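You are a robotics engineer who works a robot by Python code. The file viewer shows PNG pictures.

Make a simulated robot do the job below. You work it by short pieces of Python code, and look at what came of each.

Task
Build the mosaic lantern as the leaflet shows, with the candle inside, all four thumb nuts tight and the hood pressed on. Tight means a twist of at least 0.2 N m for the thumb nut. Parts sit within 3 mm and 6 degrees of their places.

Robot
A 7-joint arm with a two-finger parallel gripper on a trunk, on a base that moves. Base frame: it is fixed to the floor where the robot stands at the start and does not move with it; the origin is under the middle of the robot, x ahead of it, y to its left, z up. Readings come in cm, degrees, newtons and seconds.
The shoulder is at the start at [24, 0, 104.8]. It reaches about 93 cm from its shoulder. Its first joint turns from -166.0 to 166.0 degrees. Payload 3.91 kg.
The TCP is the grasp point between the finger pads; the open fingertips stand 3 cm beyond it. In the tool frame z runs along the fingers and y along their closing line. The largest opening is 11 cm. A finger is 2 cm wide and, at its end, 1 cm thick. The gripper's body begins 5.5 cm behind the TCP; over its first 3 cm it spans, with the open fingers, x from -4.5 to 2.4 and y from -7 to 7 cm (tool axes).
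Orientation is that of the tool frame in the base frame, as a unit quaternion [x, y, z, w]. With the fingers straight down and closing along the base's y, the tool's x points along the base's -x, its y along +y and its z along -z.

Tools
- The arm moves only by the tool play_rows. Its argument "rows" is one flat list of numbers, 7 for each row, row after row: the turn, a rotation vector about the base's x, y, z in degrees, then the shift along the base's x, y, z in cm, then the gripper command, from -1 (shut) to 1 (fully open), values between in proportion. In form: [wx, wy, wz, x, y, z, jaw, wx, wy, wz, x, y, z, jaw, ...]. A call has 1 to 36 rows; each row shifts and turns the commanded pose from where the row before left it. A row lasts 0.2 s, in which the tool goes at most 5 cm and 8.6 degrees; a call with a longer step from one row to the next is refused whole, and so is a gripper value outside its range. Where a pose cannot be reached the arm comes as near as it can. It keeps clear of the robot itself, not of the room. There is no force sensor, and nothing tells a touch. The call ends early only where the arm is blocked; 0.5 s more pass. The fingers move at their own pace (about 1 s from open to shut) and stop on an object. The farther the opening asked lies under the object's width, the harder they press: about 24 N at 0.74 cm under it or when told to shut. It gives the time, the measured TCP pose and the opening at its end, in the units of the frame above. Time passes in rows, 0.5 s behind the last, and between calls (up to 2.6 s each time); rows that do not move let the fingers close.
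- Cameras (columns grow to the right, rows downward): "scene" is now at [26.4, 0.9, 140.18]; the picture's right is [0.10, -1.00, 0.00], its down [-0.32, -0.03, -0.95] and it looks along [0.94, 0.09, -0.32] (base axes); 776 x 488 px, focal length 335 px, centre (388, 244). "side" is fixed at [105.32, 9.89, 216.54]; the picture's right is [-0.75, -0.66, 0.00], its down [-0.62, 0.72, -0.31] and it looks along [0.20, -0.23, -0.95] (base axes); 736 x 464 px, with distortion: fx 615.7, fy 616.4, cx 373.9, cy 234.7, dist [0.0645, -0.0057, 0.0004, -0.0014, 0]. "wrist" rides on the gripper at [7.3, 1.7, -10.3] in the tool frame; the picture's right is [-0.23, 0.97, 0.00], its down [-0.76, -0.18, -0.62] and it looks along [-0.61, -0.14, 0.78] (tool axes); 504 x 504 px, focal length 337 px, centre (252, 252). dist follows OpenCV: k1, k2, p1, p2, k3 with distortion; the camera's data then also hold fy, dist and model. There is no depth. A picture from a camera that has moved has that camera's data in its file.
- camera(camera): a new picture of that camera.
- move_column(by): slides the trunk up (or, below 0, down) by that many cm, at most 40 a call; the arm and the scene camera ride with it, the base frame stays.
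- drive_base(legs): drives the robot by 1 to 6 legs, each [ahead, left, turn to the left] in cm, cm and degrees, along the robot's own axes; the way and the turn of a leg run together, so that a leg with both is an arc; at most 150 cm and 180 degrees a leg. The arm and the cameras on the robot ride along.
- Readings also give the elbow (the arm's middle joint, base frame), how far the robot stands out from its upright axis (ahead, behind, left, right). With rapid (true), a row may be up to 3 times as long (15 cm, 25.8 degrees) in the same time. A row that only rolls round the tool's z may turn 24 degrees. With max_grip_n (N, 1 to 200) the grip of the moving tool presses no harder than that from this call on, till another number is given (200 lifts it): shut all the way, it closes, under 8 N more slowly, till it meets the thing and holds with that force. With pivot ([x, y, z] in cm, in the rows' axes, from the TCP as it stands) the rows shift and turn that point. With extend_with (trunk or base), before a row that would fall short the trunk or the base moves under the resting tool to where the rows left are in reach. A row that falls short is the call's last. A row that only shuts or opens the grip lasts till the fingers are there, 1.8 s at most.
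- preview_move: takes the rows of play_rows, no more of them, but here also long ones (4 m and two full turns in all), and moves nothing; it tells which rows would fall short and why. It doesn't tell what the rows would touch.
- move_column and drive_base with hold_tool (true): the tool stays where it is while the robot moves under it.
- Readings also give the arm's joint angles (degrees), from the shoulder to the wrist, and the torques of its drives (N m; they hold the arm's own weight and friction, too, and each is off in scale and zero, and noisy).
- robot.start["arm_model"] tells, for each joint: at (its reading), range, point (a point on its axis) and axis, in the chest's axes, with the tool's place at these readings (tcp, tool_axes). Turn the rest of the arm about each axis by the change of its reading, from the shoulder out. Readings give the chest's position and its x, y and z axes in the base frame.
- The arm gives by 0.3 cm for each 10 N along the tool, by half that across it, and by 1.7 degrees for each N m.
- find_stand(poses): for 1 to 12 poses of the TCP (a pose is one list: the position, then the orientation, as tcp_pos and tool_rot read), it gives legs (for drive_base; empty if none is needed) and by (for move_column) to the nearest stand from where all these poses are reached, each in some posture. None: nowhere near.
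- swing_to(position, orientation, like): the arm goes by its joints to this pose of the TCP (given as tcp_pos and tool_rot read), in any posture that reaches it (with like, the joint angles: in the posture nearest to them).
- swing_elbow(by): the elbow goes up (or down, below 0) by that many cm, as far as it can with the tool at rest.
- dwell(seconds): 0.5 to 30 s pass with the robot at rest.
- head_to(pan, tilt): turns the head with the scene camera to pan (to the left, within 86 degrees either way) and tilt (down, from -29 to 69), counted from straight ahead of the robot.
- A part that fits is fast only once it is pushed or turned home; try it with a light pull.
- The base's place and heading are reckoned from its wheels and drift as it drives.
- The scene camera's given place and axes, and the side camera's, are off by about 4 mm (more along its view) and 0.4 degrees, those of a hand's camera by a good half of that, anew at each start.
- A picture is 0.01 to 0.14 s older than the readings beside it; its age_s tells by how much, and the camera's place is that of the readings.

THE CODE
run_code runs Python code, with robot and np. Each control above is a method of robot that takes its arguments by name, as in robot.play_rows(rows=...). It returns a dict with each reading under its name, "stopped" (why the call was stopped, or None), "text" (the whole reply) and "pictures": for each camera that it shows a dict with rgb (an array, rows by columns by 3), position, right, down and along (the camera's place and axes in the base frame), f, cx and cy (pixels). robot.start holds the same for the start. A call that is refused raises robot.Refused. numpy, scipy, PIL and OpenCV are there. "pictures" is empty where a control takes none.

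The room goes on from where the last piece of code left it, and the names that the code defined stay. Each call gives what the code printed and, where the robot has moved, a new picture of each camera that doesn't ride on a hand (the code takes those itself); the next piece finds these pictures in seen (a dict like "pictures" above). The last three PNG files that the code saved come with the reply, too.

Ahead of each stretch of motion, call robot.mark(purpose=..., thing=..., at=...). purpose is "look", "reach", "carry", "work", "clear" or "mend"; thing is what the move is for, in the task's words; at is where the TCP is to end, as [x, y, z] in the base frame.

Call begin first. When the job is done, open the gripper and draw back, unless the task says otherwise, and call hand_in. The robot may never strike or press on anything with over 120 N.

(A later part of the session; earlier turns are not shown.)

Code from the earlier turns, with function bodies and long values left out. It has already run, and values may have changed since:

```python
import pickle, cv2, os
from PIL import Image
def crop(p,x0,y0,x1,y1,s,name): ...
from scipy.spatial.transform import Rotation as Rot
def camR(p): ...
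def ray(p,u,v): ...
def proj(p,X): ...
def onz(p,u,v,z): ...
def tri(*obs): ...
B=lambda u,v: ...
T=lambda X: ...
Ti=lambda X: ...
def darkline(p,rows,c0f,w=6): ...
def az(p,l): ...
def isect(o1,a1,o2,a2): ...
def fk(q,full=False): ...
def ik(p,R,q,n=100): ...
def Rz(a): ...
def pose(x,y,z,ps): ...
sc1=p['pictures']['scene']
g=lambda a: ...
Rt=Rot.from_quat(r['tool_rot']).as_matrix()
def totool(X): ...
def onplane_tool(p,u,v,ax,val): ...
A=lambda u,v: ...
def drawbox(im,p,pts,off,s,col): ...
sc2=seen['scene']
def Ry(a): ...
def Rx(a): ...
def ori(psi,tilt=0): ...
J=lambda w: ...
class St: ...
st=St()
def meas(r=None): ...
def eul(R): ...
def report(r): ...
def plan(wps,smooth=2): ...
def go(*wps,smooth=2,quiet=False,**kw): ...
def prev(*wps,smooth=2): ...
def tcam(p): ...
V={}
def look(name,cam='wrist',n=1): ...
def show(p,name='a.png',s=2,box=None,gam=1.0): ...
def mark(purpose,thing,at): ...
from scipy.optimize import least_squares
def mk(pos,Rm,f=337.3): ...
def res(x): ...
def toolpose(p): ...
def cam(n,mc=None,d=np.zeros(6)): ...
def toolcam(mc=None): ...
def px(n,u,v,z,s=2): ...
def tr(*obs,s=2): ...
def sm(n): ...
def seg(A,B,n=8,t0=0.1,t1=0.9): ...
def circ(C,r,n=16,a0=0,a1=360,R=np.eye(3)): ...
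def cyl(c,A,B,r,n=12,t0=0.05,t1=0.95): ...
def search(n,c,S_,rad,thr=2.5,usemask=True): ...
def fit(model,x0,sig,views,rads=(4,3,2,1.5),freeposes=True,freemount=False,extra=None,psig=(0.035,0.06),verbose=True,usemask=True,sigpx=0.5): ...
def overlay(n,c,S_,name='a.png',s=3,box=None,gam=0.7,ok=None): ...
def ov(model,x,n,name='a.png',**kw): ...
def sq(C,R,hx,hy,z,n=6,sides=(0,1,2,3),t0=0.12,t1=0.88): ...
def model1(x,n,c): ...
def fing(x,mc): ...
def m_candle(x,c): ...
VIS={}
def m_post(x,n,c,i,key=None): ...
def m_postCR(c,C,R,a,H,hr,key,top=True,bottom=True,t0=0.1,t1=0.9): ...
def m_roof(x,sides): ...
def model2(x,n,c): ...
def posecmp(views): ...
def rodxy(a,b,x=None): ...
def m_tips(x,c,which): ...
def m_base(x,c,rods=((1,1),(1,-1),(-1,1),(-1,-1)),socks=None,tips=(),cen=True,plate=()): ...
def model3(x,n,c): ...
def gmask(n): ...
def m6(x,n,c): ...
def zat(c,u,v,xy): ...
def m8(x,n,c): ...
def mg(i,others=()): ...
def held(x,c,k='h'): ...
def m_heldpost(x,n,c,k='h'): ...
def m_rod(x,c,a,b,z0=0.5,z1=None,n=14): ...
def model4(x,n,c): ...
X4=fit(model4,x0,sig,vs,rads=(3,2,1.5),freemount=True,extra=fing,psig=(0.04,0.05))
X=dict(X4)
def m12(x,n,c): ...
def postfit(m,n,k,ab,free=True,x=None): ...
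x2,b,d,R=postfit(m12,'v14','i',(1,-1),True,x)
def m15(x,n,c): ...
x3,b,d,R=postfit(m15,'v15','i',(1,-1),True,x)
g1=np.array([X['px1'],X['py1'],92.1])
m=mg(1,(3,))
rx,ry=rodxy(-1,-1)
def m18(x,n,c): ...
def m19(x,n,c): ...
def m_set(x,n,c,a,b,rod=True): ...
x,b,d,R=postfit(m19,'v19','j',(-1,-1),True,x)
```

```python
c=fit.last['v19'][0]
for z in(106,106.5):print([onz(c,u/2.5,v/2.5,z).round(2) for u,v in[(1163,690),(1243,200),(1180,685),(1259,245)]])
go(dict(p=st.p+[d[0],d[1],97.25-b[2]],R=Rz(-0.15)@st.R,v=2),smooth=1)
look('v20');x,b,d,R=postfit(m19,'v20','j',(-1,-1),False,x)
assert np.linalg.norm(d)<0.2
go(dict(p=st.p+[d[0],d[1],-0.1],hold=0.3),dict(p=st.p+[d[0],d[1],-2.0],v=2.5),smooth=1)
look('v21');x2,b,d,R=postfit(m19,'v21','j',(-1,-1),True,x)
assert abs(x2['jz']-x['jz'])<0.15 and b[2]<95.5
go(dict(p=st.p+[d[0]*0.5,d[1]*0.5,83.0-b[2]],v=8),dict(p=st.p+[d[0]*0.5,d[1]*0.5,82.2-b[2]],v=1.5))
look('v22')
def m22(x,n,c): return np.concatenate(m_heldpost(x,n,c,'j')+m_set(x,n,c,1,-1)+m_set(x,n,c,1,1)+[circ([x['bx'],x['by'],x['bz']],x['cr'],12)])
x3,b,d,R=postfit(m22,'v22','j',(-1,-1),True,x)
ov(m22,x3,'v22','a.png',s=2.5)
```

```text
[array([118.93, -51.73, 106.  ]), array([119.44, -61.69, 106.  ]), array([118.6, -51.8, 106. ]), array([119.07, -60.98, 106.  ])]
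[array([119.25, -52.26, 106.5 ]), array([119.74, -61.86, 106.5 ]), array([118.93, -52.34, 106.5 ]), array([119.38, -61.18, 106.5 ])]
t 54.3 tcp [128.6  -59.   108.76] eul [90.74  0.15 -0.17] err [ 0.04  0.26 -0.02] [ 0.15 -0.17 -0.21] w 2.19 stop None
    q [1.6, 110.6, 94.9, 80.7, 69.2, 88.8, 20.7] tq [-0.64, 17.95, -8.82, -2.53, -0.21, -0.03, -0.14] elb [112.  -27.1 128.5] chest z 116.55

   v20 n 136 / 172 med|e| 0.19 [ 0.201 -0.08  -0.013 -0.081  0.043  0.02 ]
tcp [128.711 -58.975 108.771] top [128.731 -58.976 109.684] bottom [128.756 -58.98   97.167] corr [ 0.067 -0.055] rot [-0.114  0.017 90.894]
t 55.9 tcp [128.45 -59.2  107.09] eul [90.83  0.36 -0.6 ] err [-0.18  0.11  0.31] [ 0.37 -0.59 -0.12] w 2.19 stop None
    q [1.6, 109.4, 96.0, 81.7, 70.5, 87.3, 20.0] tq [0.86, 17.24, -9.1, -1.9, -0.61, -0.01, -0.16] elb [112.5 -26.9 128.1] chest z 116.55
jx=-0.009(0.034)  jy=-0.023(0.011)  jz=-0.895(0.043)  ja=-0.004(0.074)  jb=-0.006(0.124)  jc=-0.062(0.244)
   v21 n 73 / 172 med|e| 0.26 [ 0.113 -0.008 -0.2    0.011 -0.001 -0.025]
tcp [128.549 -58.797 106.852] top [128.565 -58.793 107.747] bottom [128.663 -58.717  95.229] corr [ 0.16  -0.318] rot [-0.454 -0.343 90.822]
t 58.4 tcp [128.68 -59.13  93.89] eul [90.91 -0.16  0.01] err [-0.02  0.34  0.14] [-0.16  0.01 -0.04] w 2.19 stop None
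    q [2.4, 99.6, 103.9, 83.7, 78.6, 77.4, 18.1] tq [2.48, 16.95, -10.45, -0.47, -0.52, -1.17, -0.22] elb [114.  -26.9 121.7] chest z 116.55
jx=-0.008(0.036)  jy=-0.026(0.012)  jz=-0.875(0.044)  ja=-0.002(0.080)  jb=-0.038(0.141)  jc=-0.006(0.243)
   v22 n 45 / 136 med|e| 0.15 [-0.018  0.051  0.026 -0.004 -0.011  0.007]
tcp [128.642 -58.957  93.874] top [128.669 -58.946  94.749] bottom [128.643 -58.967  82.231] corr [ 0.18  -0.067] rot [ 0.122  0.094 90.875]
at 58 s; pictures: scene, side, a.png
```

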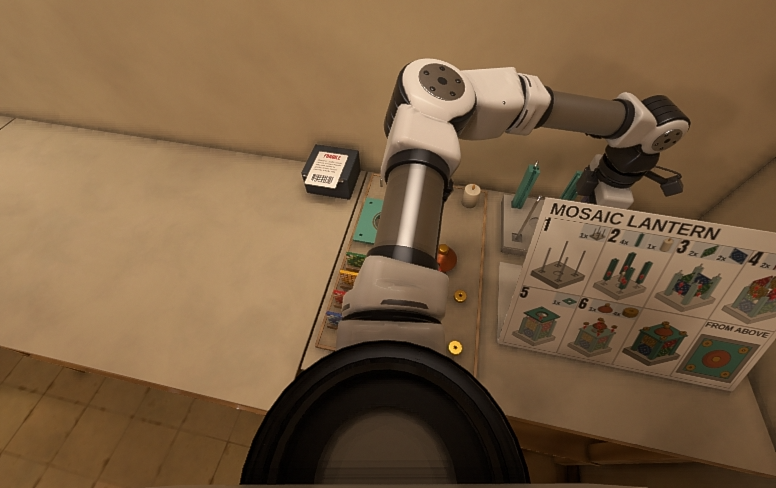

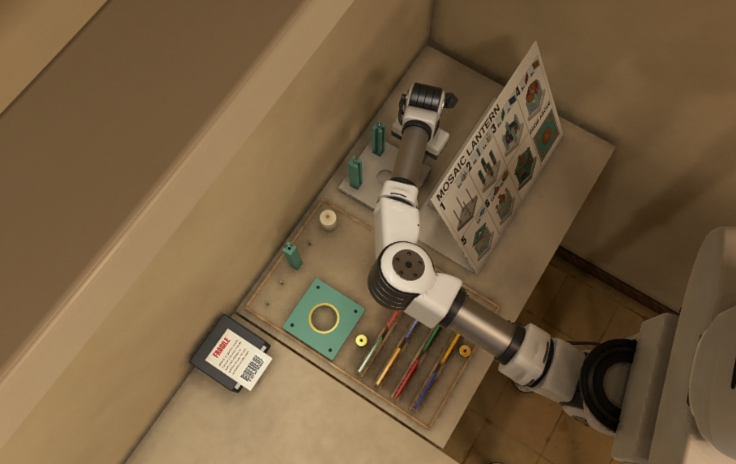

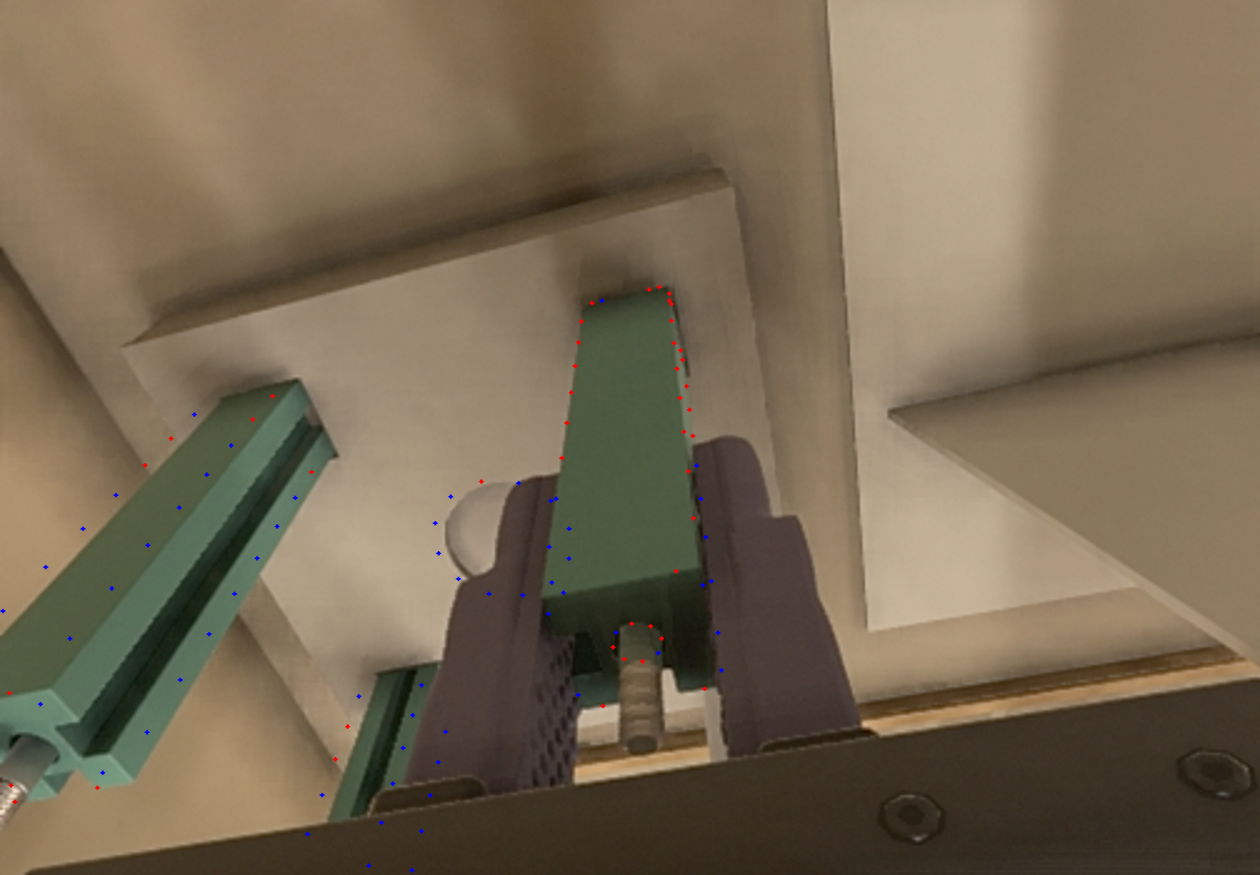

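```python
def m_plate(x,sides,n=12,t0=.06,t1=.94):
    return [sq(np.array([x['bx'],x['by'],x['bz']]),Rz(x['byaw']),x['bs'],x['bs'],0,n,sides=sides,t0=t0,t1=t1)]
X['bs']=8.0
def m12b(x,n,c): return np.concatenate([m12(x,n,c)]+m_plate(x,(0,3)))
xx=dict(X);xx.update({k:X4[k] for k in X4 if k[0]=='i'})
xx=fit(m12b,xx,dict(bs=.3),['v12','v13'],rads=(3,2,1.5),psig=(0.15,0.1));X['bs']=xx['bs']
for n,uv in [('v22',[(121,347),(735,186)])]:
    print([onz(cam(n),u/2.5,v/2.5,X['bz']) for u,v in uv])
print([np.array([X['bx'],X['by'],0])+Rz(X['byaw'])@[a*X['bs'],-X['bs'],0] for a in(1,-1)])
show(V['v20'],'a.png',2.5,(0,0,504,350),0.7);show(V['v21'],'b.png',2.5,(0,0,504,350),0.7)
```

```text
bs=7.970(0.009)
   v12 n 193 / 208 med|e| 0.09 [ 0.183 -0.092 -0.048 -0.013 -0.034  0.018]
   v13 n 194 / 208 med|e| 0.11 [ 0.098 -0.122 -0.13   0.012 -0.065  0.052]
[array([141.518, -61.706,  82.629]), array([125.682, -62.048,  82.629])]
[array([141.814, -61.845,   0.   ]), array([125.876, -62.063,   0.   ])]
at 58 s; pictures: a.png, b.png
```

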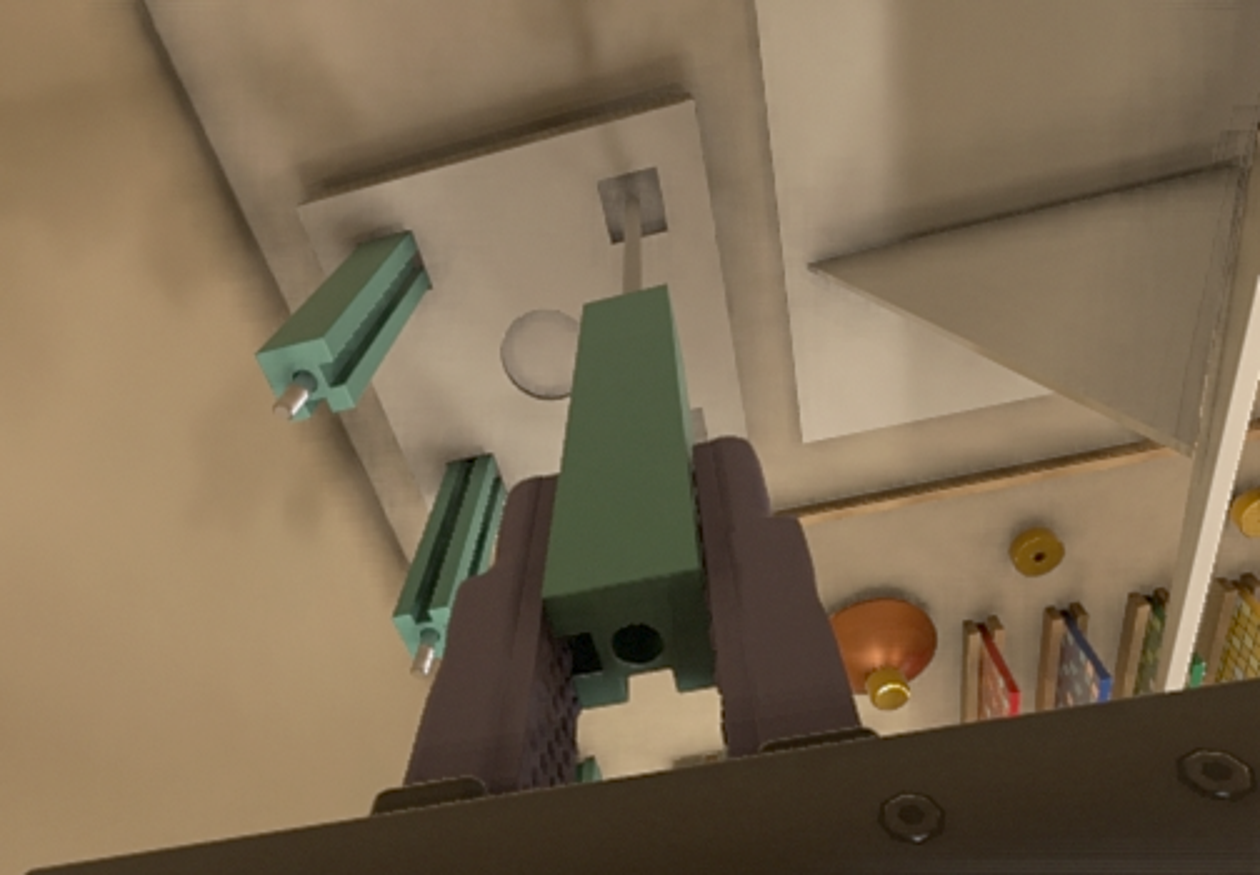

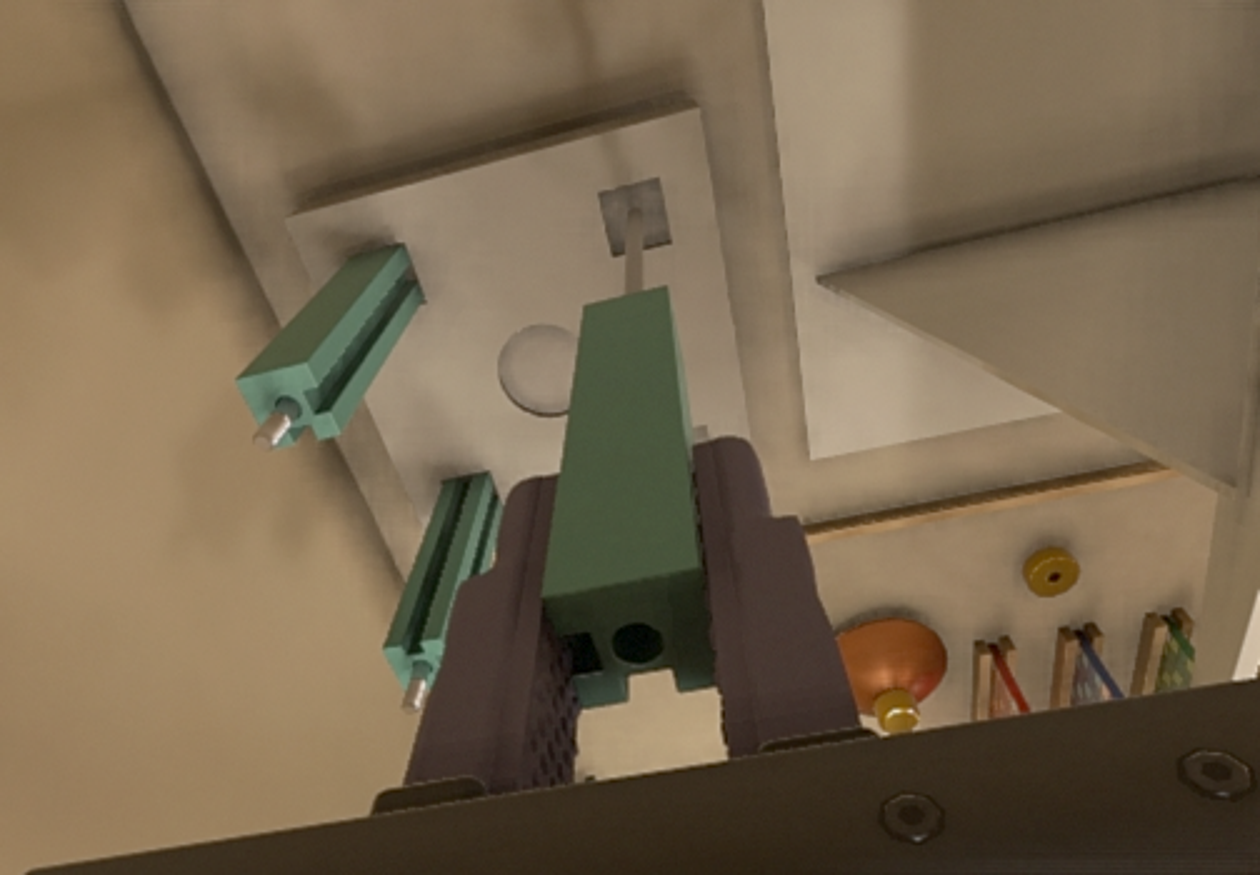

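```python
def bias(n):
    p=V[n];t,R=toolpose(p);ps=eul(R)[0];k=np.sin(np.radians(ps));p['pose']=(t+np.array([0.19,-0.09,-0.02])*k,R)
for n in('v21','v22'):
    bias(n);VIS={k:v for k,v in VIS.items() if k[0]!=n}
    m=lambda x_,n,c:np.concatenate([m22(x_,n,c)]+m_plate(x_,(3,)))
    xb=fit(m,dict(x,bs=X['bs']),{},[n],rads=(5,3,2,1.5),psig=(0.15,0.1));c=fit.last[n][0];C,R=held(xb,c,'j');print(C,C-R[:,2]*X['ph'],rodxy(-1,-1))
# housing box from the close head-camera picture
s1=dict(sc1);o_=totool(np.array(sc1['position']));Rs=Rt.T@camR(sc1).T
obs_f=[((2.1,-5.85,-5.5),(995,721)),((2.1,5.85,-5.5),(438,720)),((-2.1,-5.85,-5.5),(1045,560)),((0.9,5.5,2.95),(693,870)),((-0.9,5.5,2.95),(718,808)),((0.9,-6.4,2.95),(1172,868)),((-0.9,-6.4,2.95),(1194,805))]
def scam(z): return dict(position=o_+z[:3],right=Rs[:,0],down=Rs[:,1],along=Rs[:,2],f=334.6,cx=388.,cy=244.)
s=least_squares(lambda z:np.concatenate([(proj(scam(z),P)[0]-(30,100))*5-uv for P,uv in obs_f]),np.zeros(3));print(s.x,s.fun.round(0));scc=scam(s.x)
tc=toolcam();im=cv2.resize(g(sc1['rgb'])[200:300,40:140],None,fx=10,fy=10,interpolation=cv2.INTER_CUBIC)
def hbox(w,h,d0,d1): return np.array([tc['position']+a*w*tc['right']+b*h*tc['down']-d*tc['along'] for a in(-1,1) for b in(-1,1) for d in(d0,d1)])
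Hb=hbox(1.4,1.4,0.3,2.7);uv=(proj(scc,Hb)-(40,200))*10
for i in range(8):
    for j in range(i):
        if bin(i^j).count('1')==1: cv2.line(im,tuple(uv[i].astype(int)),tuple(uv[j].astype(int)),(255,0,0),1,cv2.LINE_AA)
Image.fromarray(im).save('a.png');print(Hb)
print('leaflet corner',tri((V['s3'],543.3,197.5),(tcam(dict(sc2,position=sc2['position']+Ti([-0.3,0.8,0]))),545+239/6,125+41/6)))
for z in (106,106.5,107):print(onz(V['s3'],543.3,197.5,z)-onz(V['s3'],535.5,161,96.9)+[*rodxy(1,1),96.9],)
```

```text
v21 n 112 / 148 med|e| 0.22 [ 0.02  -0.21   0.047 -0.11   0.076 -0.024]
[128.663 -59.092 107.992] [128.742 -59.069  95.475] [128.823 -59.035]

   v22 n 82 / 148 med|e| 0.33 [-0.021 -0.003  0.217 -0.017  0.018 -0.153]
[128.853 -59.098  94.957] [128.817 -59.155  82.44 ] [128.823 -59.035]
[-0.278 -0.661  0.553] [  8.  -1.  -5.  -1.   8.   2.   1.  -2.   2.  -1.  -4.   1. -12.   3.]
[[  8.956   0.542  -9.53 ]
 [ 10.405   0.885 -11.412]
 [  6.817   0.047 -11.266]
 [  8.265   0.389 -13.149]
 [  8.32    3.269  -9.524]
 [  9.768   3.611 -11.406]
 [  6.18    2.773 -11.26 ]
 [  7.629   3.116 -13.143]]
leaflet corner (array([118.134, -45.721, 107.349]), [0.06, 0.06])
[119.008 -46.548 106.   ]
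[118.5   -46.346 106.5  ]
[117.993 -46.144 107.   ]
at 58 s; pictures: a.png
```

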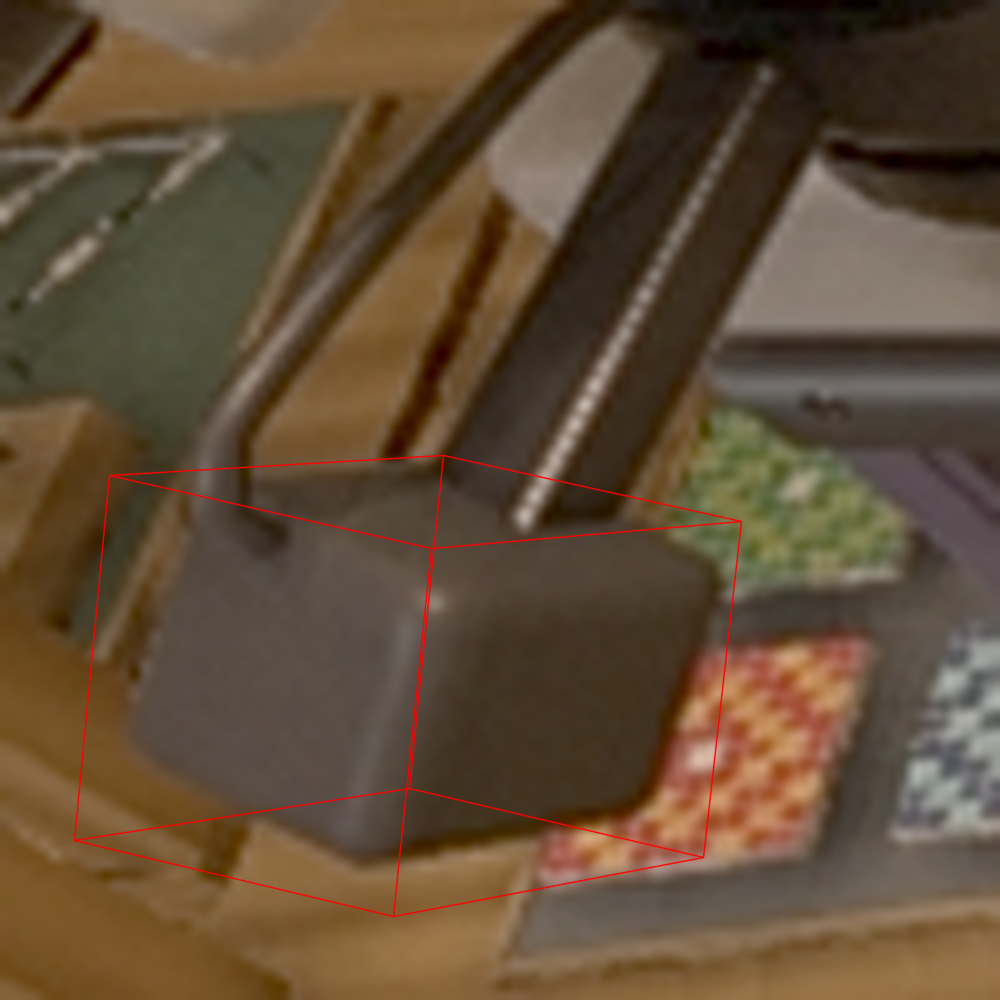

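```python
go(dict(p=st.p+[0,0.2,0],jaw=J(3.8),hold=0.4),smooth=1)
look('v23')
g3=np.array([X['px3']+0.2,X['py3'],94.8])
mark('reach','post',g3)
go(dict(p=[st.p[0],st.p[1],102],v=14),dict(p=[131,-50,104],R=ori(80),v=16),dict(p=[136.5,-29,101],R=ori(0.6),v=20,w=42),dict(p=np.r_[g3[:2]+[0.1,-0.15],98.5],v=12),dict(hold=0.2),dict(p=g3+[0.1,-0.15,-0.08],v=8))
look('v24')
m=lambda x,n,c:np.concatenate(m_post(x,n,c,3)+m_candle(x,c));x=fit(m,X,{},['v24'],rads=(4,3,2,1.5),psig=(0.1,0.05));posecmp(['v24'])
ov(m,x,'v24','a.png',s=2.5);show(V['v23'],'b.png',2.5,(0,0,504,350),0.7)
```

```text
t 59.4 tcp [128.62 -59.14  93.99] eul [90.74 -0.07  0.09] err [-0.09  0.13  0.24] [-0.08  0.09 -0.21] w 3.78 stop None
    q [2.4, 99.6, 104.0, 83.9, 78.6, 77.3, 18.0] tq [-0.59, 18.71, -9.13, -1.44, -0.21, 0.11, -0.13] elb [114.  -26.9 121.7] chest z 116.55
t 64.2 tcp [139.51 -25.93  94.72] eul [ 0.67 -0.26 -0.32] err [-0.24  0.04  0.  ] [-0.33  0.25  0.08] w 3.78 stop None
    q [-28.0, 93.5, 96.6, 74.4, 84.5, 84.6, 146.1] tq [-0.87, 19.16, -8.63, -0.27, -0.06, 0.03, -0.25] elb [108.   -8.8 118.2] chest z 116.55

   v24 n 60 / 60 med|e| 0.15 [ 0.12  -0.031 -0.036 -0.004 -0.009 -0.018]
v24 fit [139.73 -25.91  94.62] reply-fit [-0.22 -0.01  0.1 ] [-0.09  0.04  0.05] pic-fit [-0.02  0.07 -0.03] [ 0.09 -0.02 -0.01] cmd-fit [ 0.03 -0.05  0.1 ] [ 0.24 -0.21 -0.03]
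at 64 s; pictures: scene, side, a.png, b.png
```

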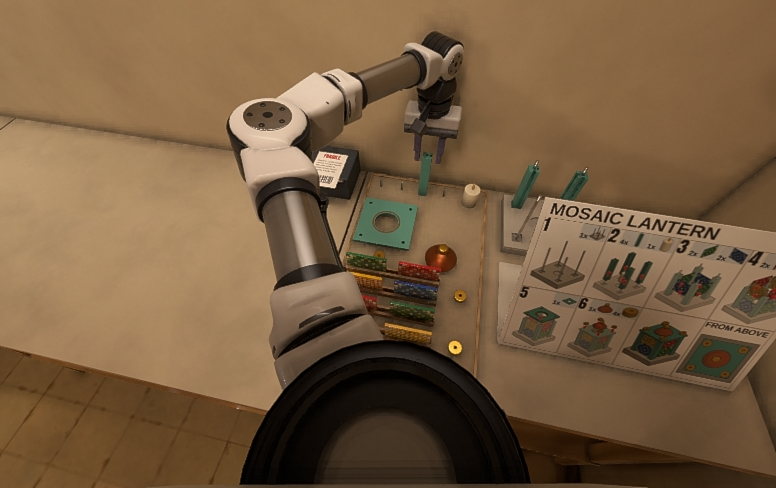

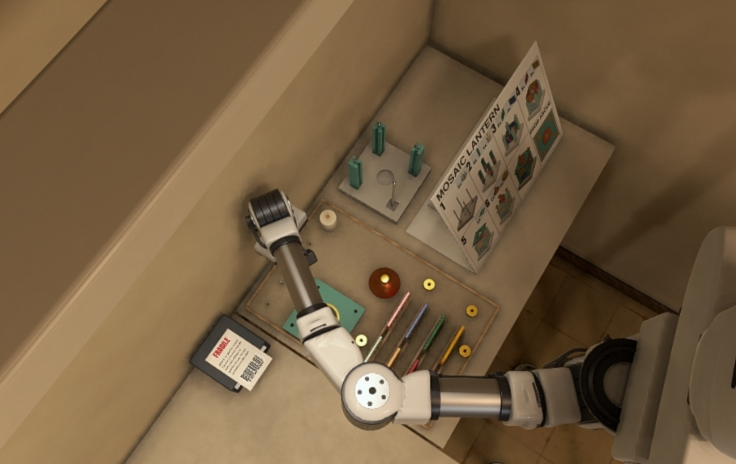

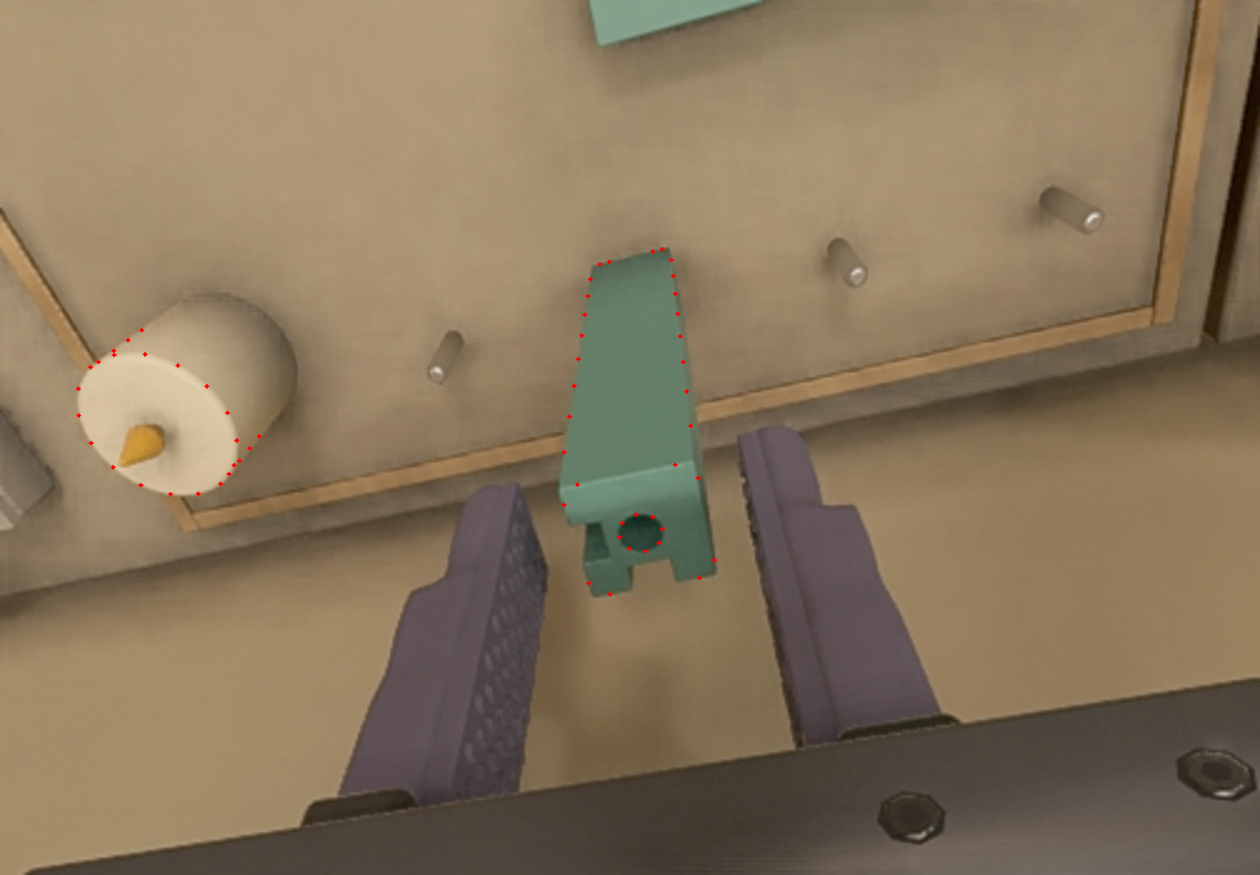

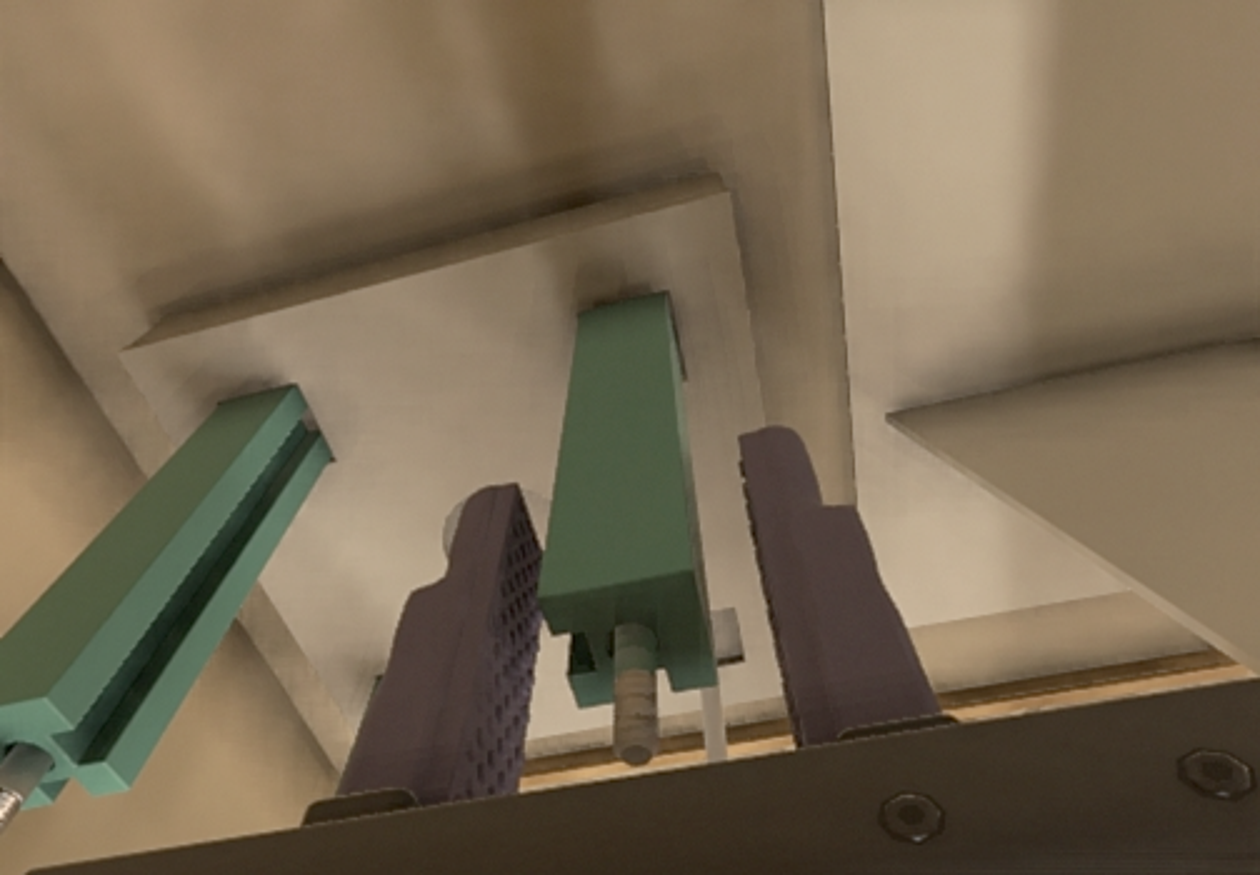

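```python
def sync(n=None):
    if n is None: st.p,st.R=meas()
    else:
        c=fit.last[n][0] if n in fit.last else cam(n);st.p,st.R=c['t'].copy(),c['R'].copy()
sync('v24')
go(dict(p=[st.p[0],X['py3']+0.02,94.72],R=ori(0.5),jaw=J(3.0),hold=0.4),smooth=1)
go(dict(jaw=-1),smooth=1)
look('v25')
X.update(kx=0.25,ky=0,kz=1.7,ka=0,kb=0,kc=0)
m25=lambda x,n,c:np.concatenate(m_heldpost(x,n,c,'k')+m_candle(x,c))
x=fit(m25,X,dict(kx=.3,ky=.1,kz=.3,ka=.5,kb=.5,kc=.5),['v25'],rads=(3,2,1.5),psig=(0.06,0.05))
sync('v25');print(st.p,eul(st.R))
rx,ry=rodxy(-1,1)
mark('carry','post',[rx,ry,96.5])
zh=97.7+X['ph']+x['kz']
go(dict(p=st.p+[0,0,5],v=12),dict(p=[136,-29,106],v=18),dict(p=[130,-43.5,zh+0.5],R=ori(0.8),v=18),dict(p=[rx+x['kx'],ry+0.8,zh+0.4],v=12),dict(p=[rx+x['kx'],ry,zh],v=2.5))
look('v26')
def m26(x,n,c): return np.concatenate(m_heldpost(x,n,c,'k')+m_base(x,c,rods=(),socks=((-1,1),))+m_rod(x,c,-1,1,0.5,7,8)+m_set(x,n,c,1,-1)+m_set(x,n,c,-1,-1)+m_plate(x,(0,)))
def postfit(m,n,k,ab,free=True,x=None,rads=(5,3,2,1.5)):
    x=fit(m,x or X,{k+q:s for q,s in zip('xyzabc',(.1,.05,.1,.3,.3,.3))} if free else {},[n],rads=rads,psig=(0.15,0.1))
    c=fit.last[n][0];C,R=held(x,c,k);b=C-R[:,2]*x['ph'];d=rodxy(*ab,x)-b[:2]
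    print('tcp',c['t'],'top',C,'bottom',b,'corr',d,'rot',Rot.from_matrix(R).as_euler('xyz',degrees=True));return x,b,d,R
x,b,d,R=postfit(m26,'v26','k',(-1,1),True,x)
ov(m26,x,'v26','a.png',s=3.3,box=(0,0,380,340))
```

```text
t 65.0 tcp [139.71 -25.87  94.68] eul [ 0.1   0.33 -0.14] err [-0.02 -0.08 -0.04] [-0.14 -0.34 -0.4 ] w 2.96 stop None
    q [-28.3, 93.7, 96.5, 74.9, 84.8, 84.3, 146.4] tq [-0.51, 19.39, -8.83, -0.18, -0.18, 0.21, -0.14] elb [107.5  -8.7 118.1] chest z 116.55
t 66.0 tcp [139.72 -25.88  94.67] eul [0.1  0.14 0.33] err [-0.01 -0.08 -0.05] [ 0.34 -0.14 -0.4 ] w 2.14 stop None
    q [-28.1, 93.8, 96.7, 74.8, 84.9, 84.5, 146.3] tq [-0.35, 18.85, -9.46, -0.17, -0.13, 0.15, -0.17] elb [107.7  -9.2 118.4] chest z 116.55
kx=0.316(0.036)  ky=0.003(0.011)  kz=1.631(0.060)  ka=0.274(0.075)  kb=0.064(0.128)  kc=-0.110(0.292)
   v25 n 66 / 72 med|e| 0.11 [-0.075 -0.069  0.011 -0.011  0.008 -0.01 ]
[139.732 -25.842  94.732] [0.067 0.168 0.338]
t 69.2 tcp [129.09 -49.   112.01] eul [ 1.14 -0.    0.  ] err [0.08 0.07 0.16] [0.   0.   0.34] w 2.14 stop None
    q [-13.4, 109.4, 86.2, 88.8, 70.8, 93.9, 114.7] tq [-0.35, 15.99, -9.94, -1.44, -0.13, 0.02, -0.21] elb [110.5 -18.2 128.8] chest z 116.61
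kx=0.275(0.033)  ky=-0.013(0.011)  kz=1.673(0.055)  ka=0.236(0.104)  kb=0.169(0.119)  kc=-0.142(0.273)
   v26 n 145 / 172 med|e| 0.22 [-0.01   0.189 -0.087  0.039 -0.208 -0.26 ]
tcp [129.049 -48.752 111.839] top [128.781 -48.768 110.165] bottom [128.796 -48.808  97.648] corr [-0.109 -0.265] rot [-0.183 -0.067  1.026]
at 69 s; pictures: scene, side, a.png
```

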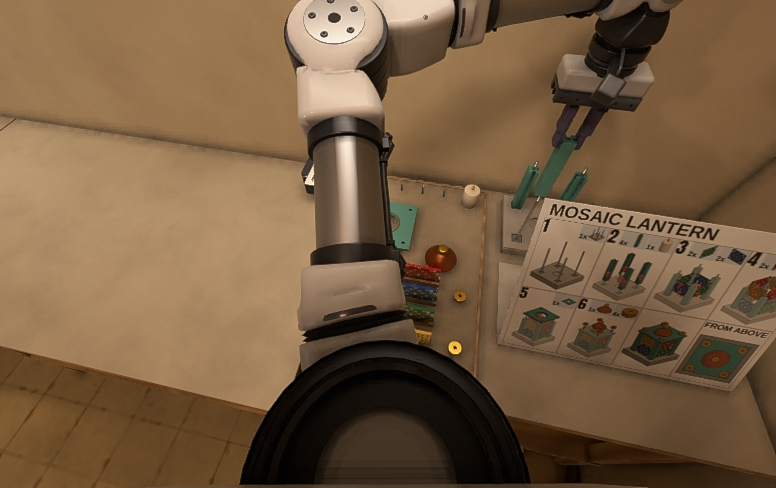

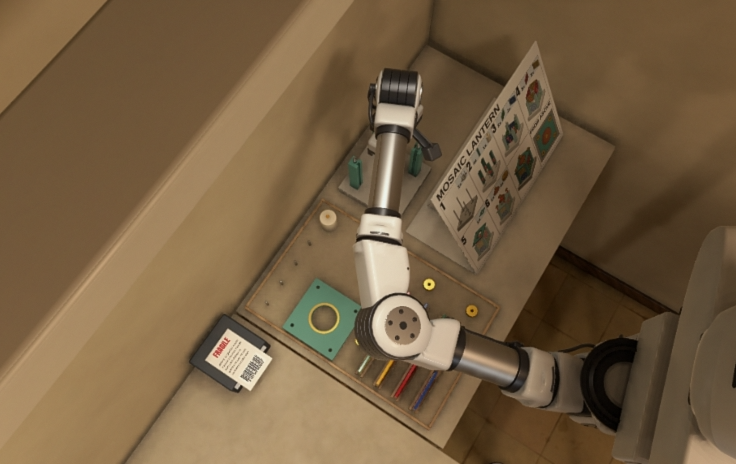

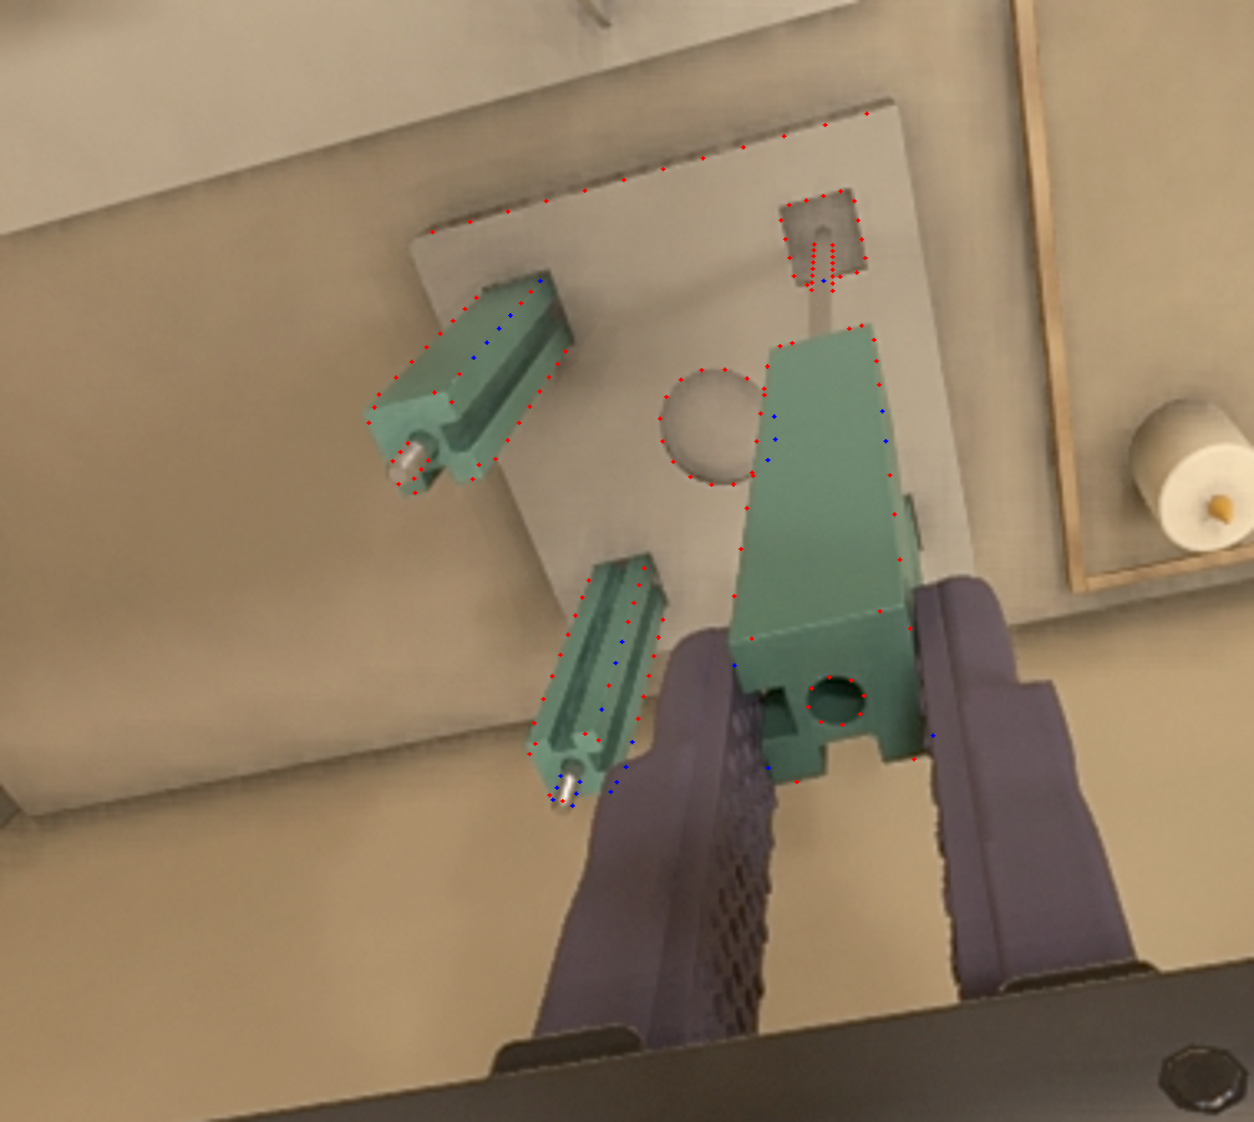

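```python
def m26(x,n,c): return np.concatenate(m_heldpost(x,n,c,'k')+m_base(x,c,rods=(),socks=((-1,1),),cen=False)+[circ([x['bx'],x['by'],x['bz']],x['cr'],12,150,380)]+m_rod(x,c,-1,1,0.5,9,12)+m_rod(x,c,-1,-1,12.8,13.9,4)+m_plate(x,(0,))+m_plate(x,(1,),t1=.75)+m_plate(x,(3,),3,.03,.17)+m_plate(x,(3,),5,.55,.9)+m_candle(x,c))
xb=fit(m26,x,dict(bx=.3,by=.3,byaw=1,kx=.05,ky=.03,kz=.05,ka=.2,kb=.2,kc=.3),['v26'],rads=(3,2,1.5),psig=(0.06,0.05))
c=fit.last['v26'][0];C,R=held(xb,c,'k');b=C-R[:,2]*X['ph'];d=rodxy(-1,1,xb)-b[:2];print(b,d,Rot.from_matrix(R).as_euler('xyz',degrees=True))
ov(m26,xb,'v26','a.png',s=5,box=(100,0,380,260))
```

```text
bx=133.639(0.027)  by=-54.086(0.024)  byaw=1.297(0.112)  kx=0.266(0.022)  ky=-0.016(0.009)  kz=1.686(0.036)  ka=0.240(0.097)  kb=0.197(0.093)  kc=-0.174(0.271)
   v26 n 141 / 152 med|e| 0.14 [-0.031  0.062 -0.044  0.023 -0.007  0.011]
[128.729 -48.944  97.678] [-0.184 -0.275] [-0.198  0.162  1.33 ]
at 69 s; pictures: a.png
```

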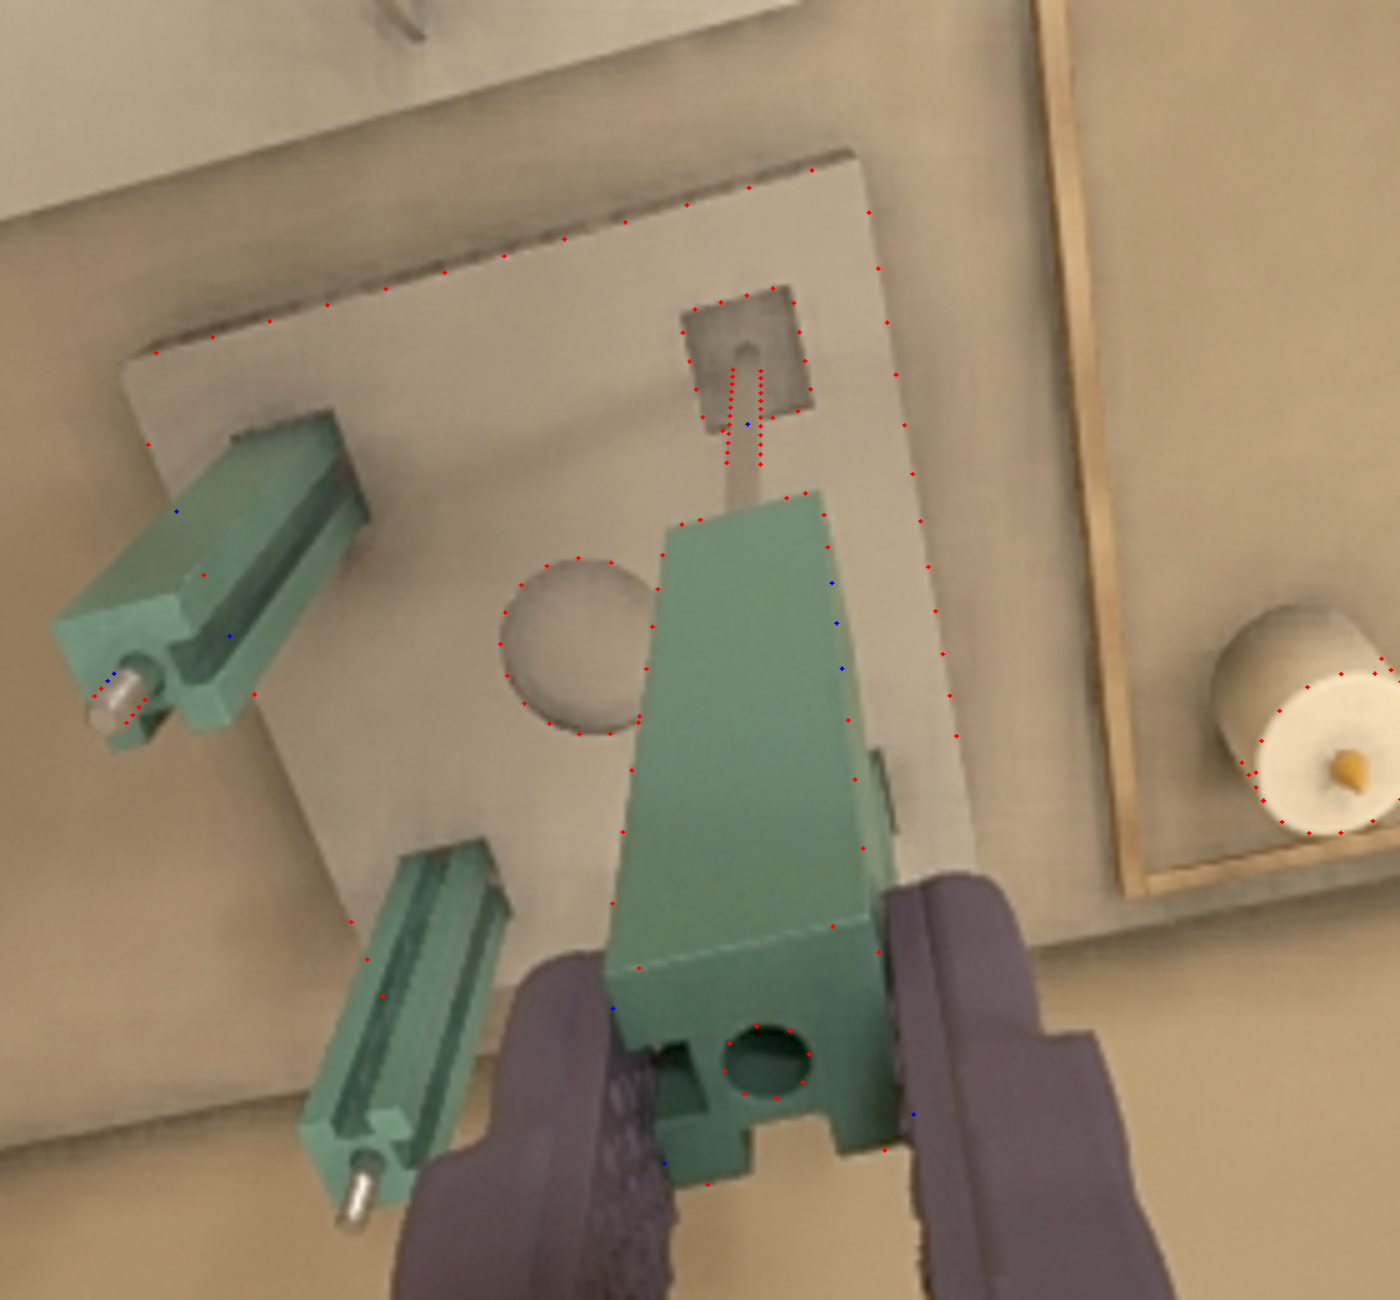

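```python
X.update({k:xb[k] for k in xb if k in('bx','by','byaw') or k[0]=='k'})
go(dict(p=st.p+[d[0],d[1],97.25-b[2]],v=2),smooth=1)
look('v27')
def pf2(m,n,k,ab,free=False):
    x=fit(m,X,{k+q:s for q,s in zip('xyzabc',(.05,.03,.2,.3,.3,.3))} if free else {},[n],rads=(5,3,2,1.5),psig=(0.1,0.05))
    c=fit.last[n][0];C,R=held(x,c,k);b=C-R[:,2]*x['ph'];d=rodxy(*ab,x)-b[:2]
    print('tcp',c['t'],'top',C,'bottom',b,'corr',d,'rot',Rot.from_matrix(R).as_euler('xyz',degrees=True));return x,b,d,R
x,b,d,R=pf2(m26,'v27','k',(-1,1))
assert np.linalg.norm(d)<0.2
go(dict(p=st.p+[d[0],d[1],-0.1],hold=0.3),dict(p=st.p+[d[0],d[1],-2.0],v=2.5),smooth=1)
look('v28');x2,b,d,R=pf2(m26,'v28','k',(-1,1),True)
ov(m26,x2,'v28','a.png',s=4,box=(100,0,380,260))
```

```text
t 69.9 tcp [128.84 -49.27 111.58] eul [ 1.02 -0.    0.  ] err [0.02 0.08 0.16] [0.   0.   0.22] w 2.14 stop None
    q [-13.2, 109.2, 86.4, 89.3, 71.0, 93.5, 114.2] tq [-0.96, 16.4, -9.35, -1.91, -0.13, 0.03, -0.15] elb [110.4 -18.  128.6] chest z 116.61

   v27 n 151 / 164 med|e| 0.14 [-0.01   0.027  0.022  0.014 -0.033  0.013]
tcp [128.835 -49.184 111.521] top [128.571 -49.203 109.835] bottom [128.541 -49.242  97.317] corr [0.005 0.024] rot [-0.177  0.141  1.248]
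t 71.5 tcp [129.01 -49.25 109.54] eul [ 1.14 -0.    0.  ] err [0.18 0.07 0.12] [0.   0.   0.34] w 2.14 stop None
    q [-13.3, 107.7, 87.7, 90.4, 72.3, 92.0, 113.8] tq [-0.59, 15.97, -9.24, -1.41, -0.09, -0.07, -0.24] elb [110.6 -18.  127.7] chest z 116.61
kx=0.254(0.029)  ky=-0.015(0.010)  kz=1.705(0.050)  ka=0.216(0.071)  kb=0.230(0.111)  kc=-0.301(0.244)
   v28 n 146 / 164 med|e| 0.13 [-0.106  0.046  0.023  0.007 -0.022 -0.007]
tcp [128.913 -49.123 109.577] top [128.661 -49.142 107.872] bottom [128.629 -49.183  95.354] corr [-0.083 -0.035] rot [-0.183  0.154  1.419]
at 72 s; pictures: scene, side, a.png
```

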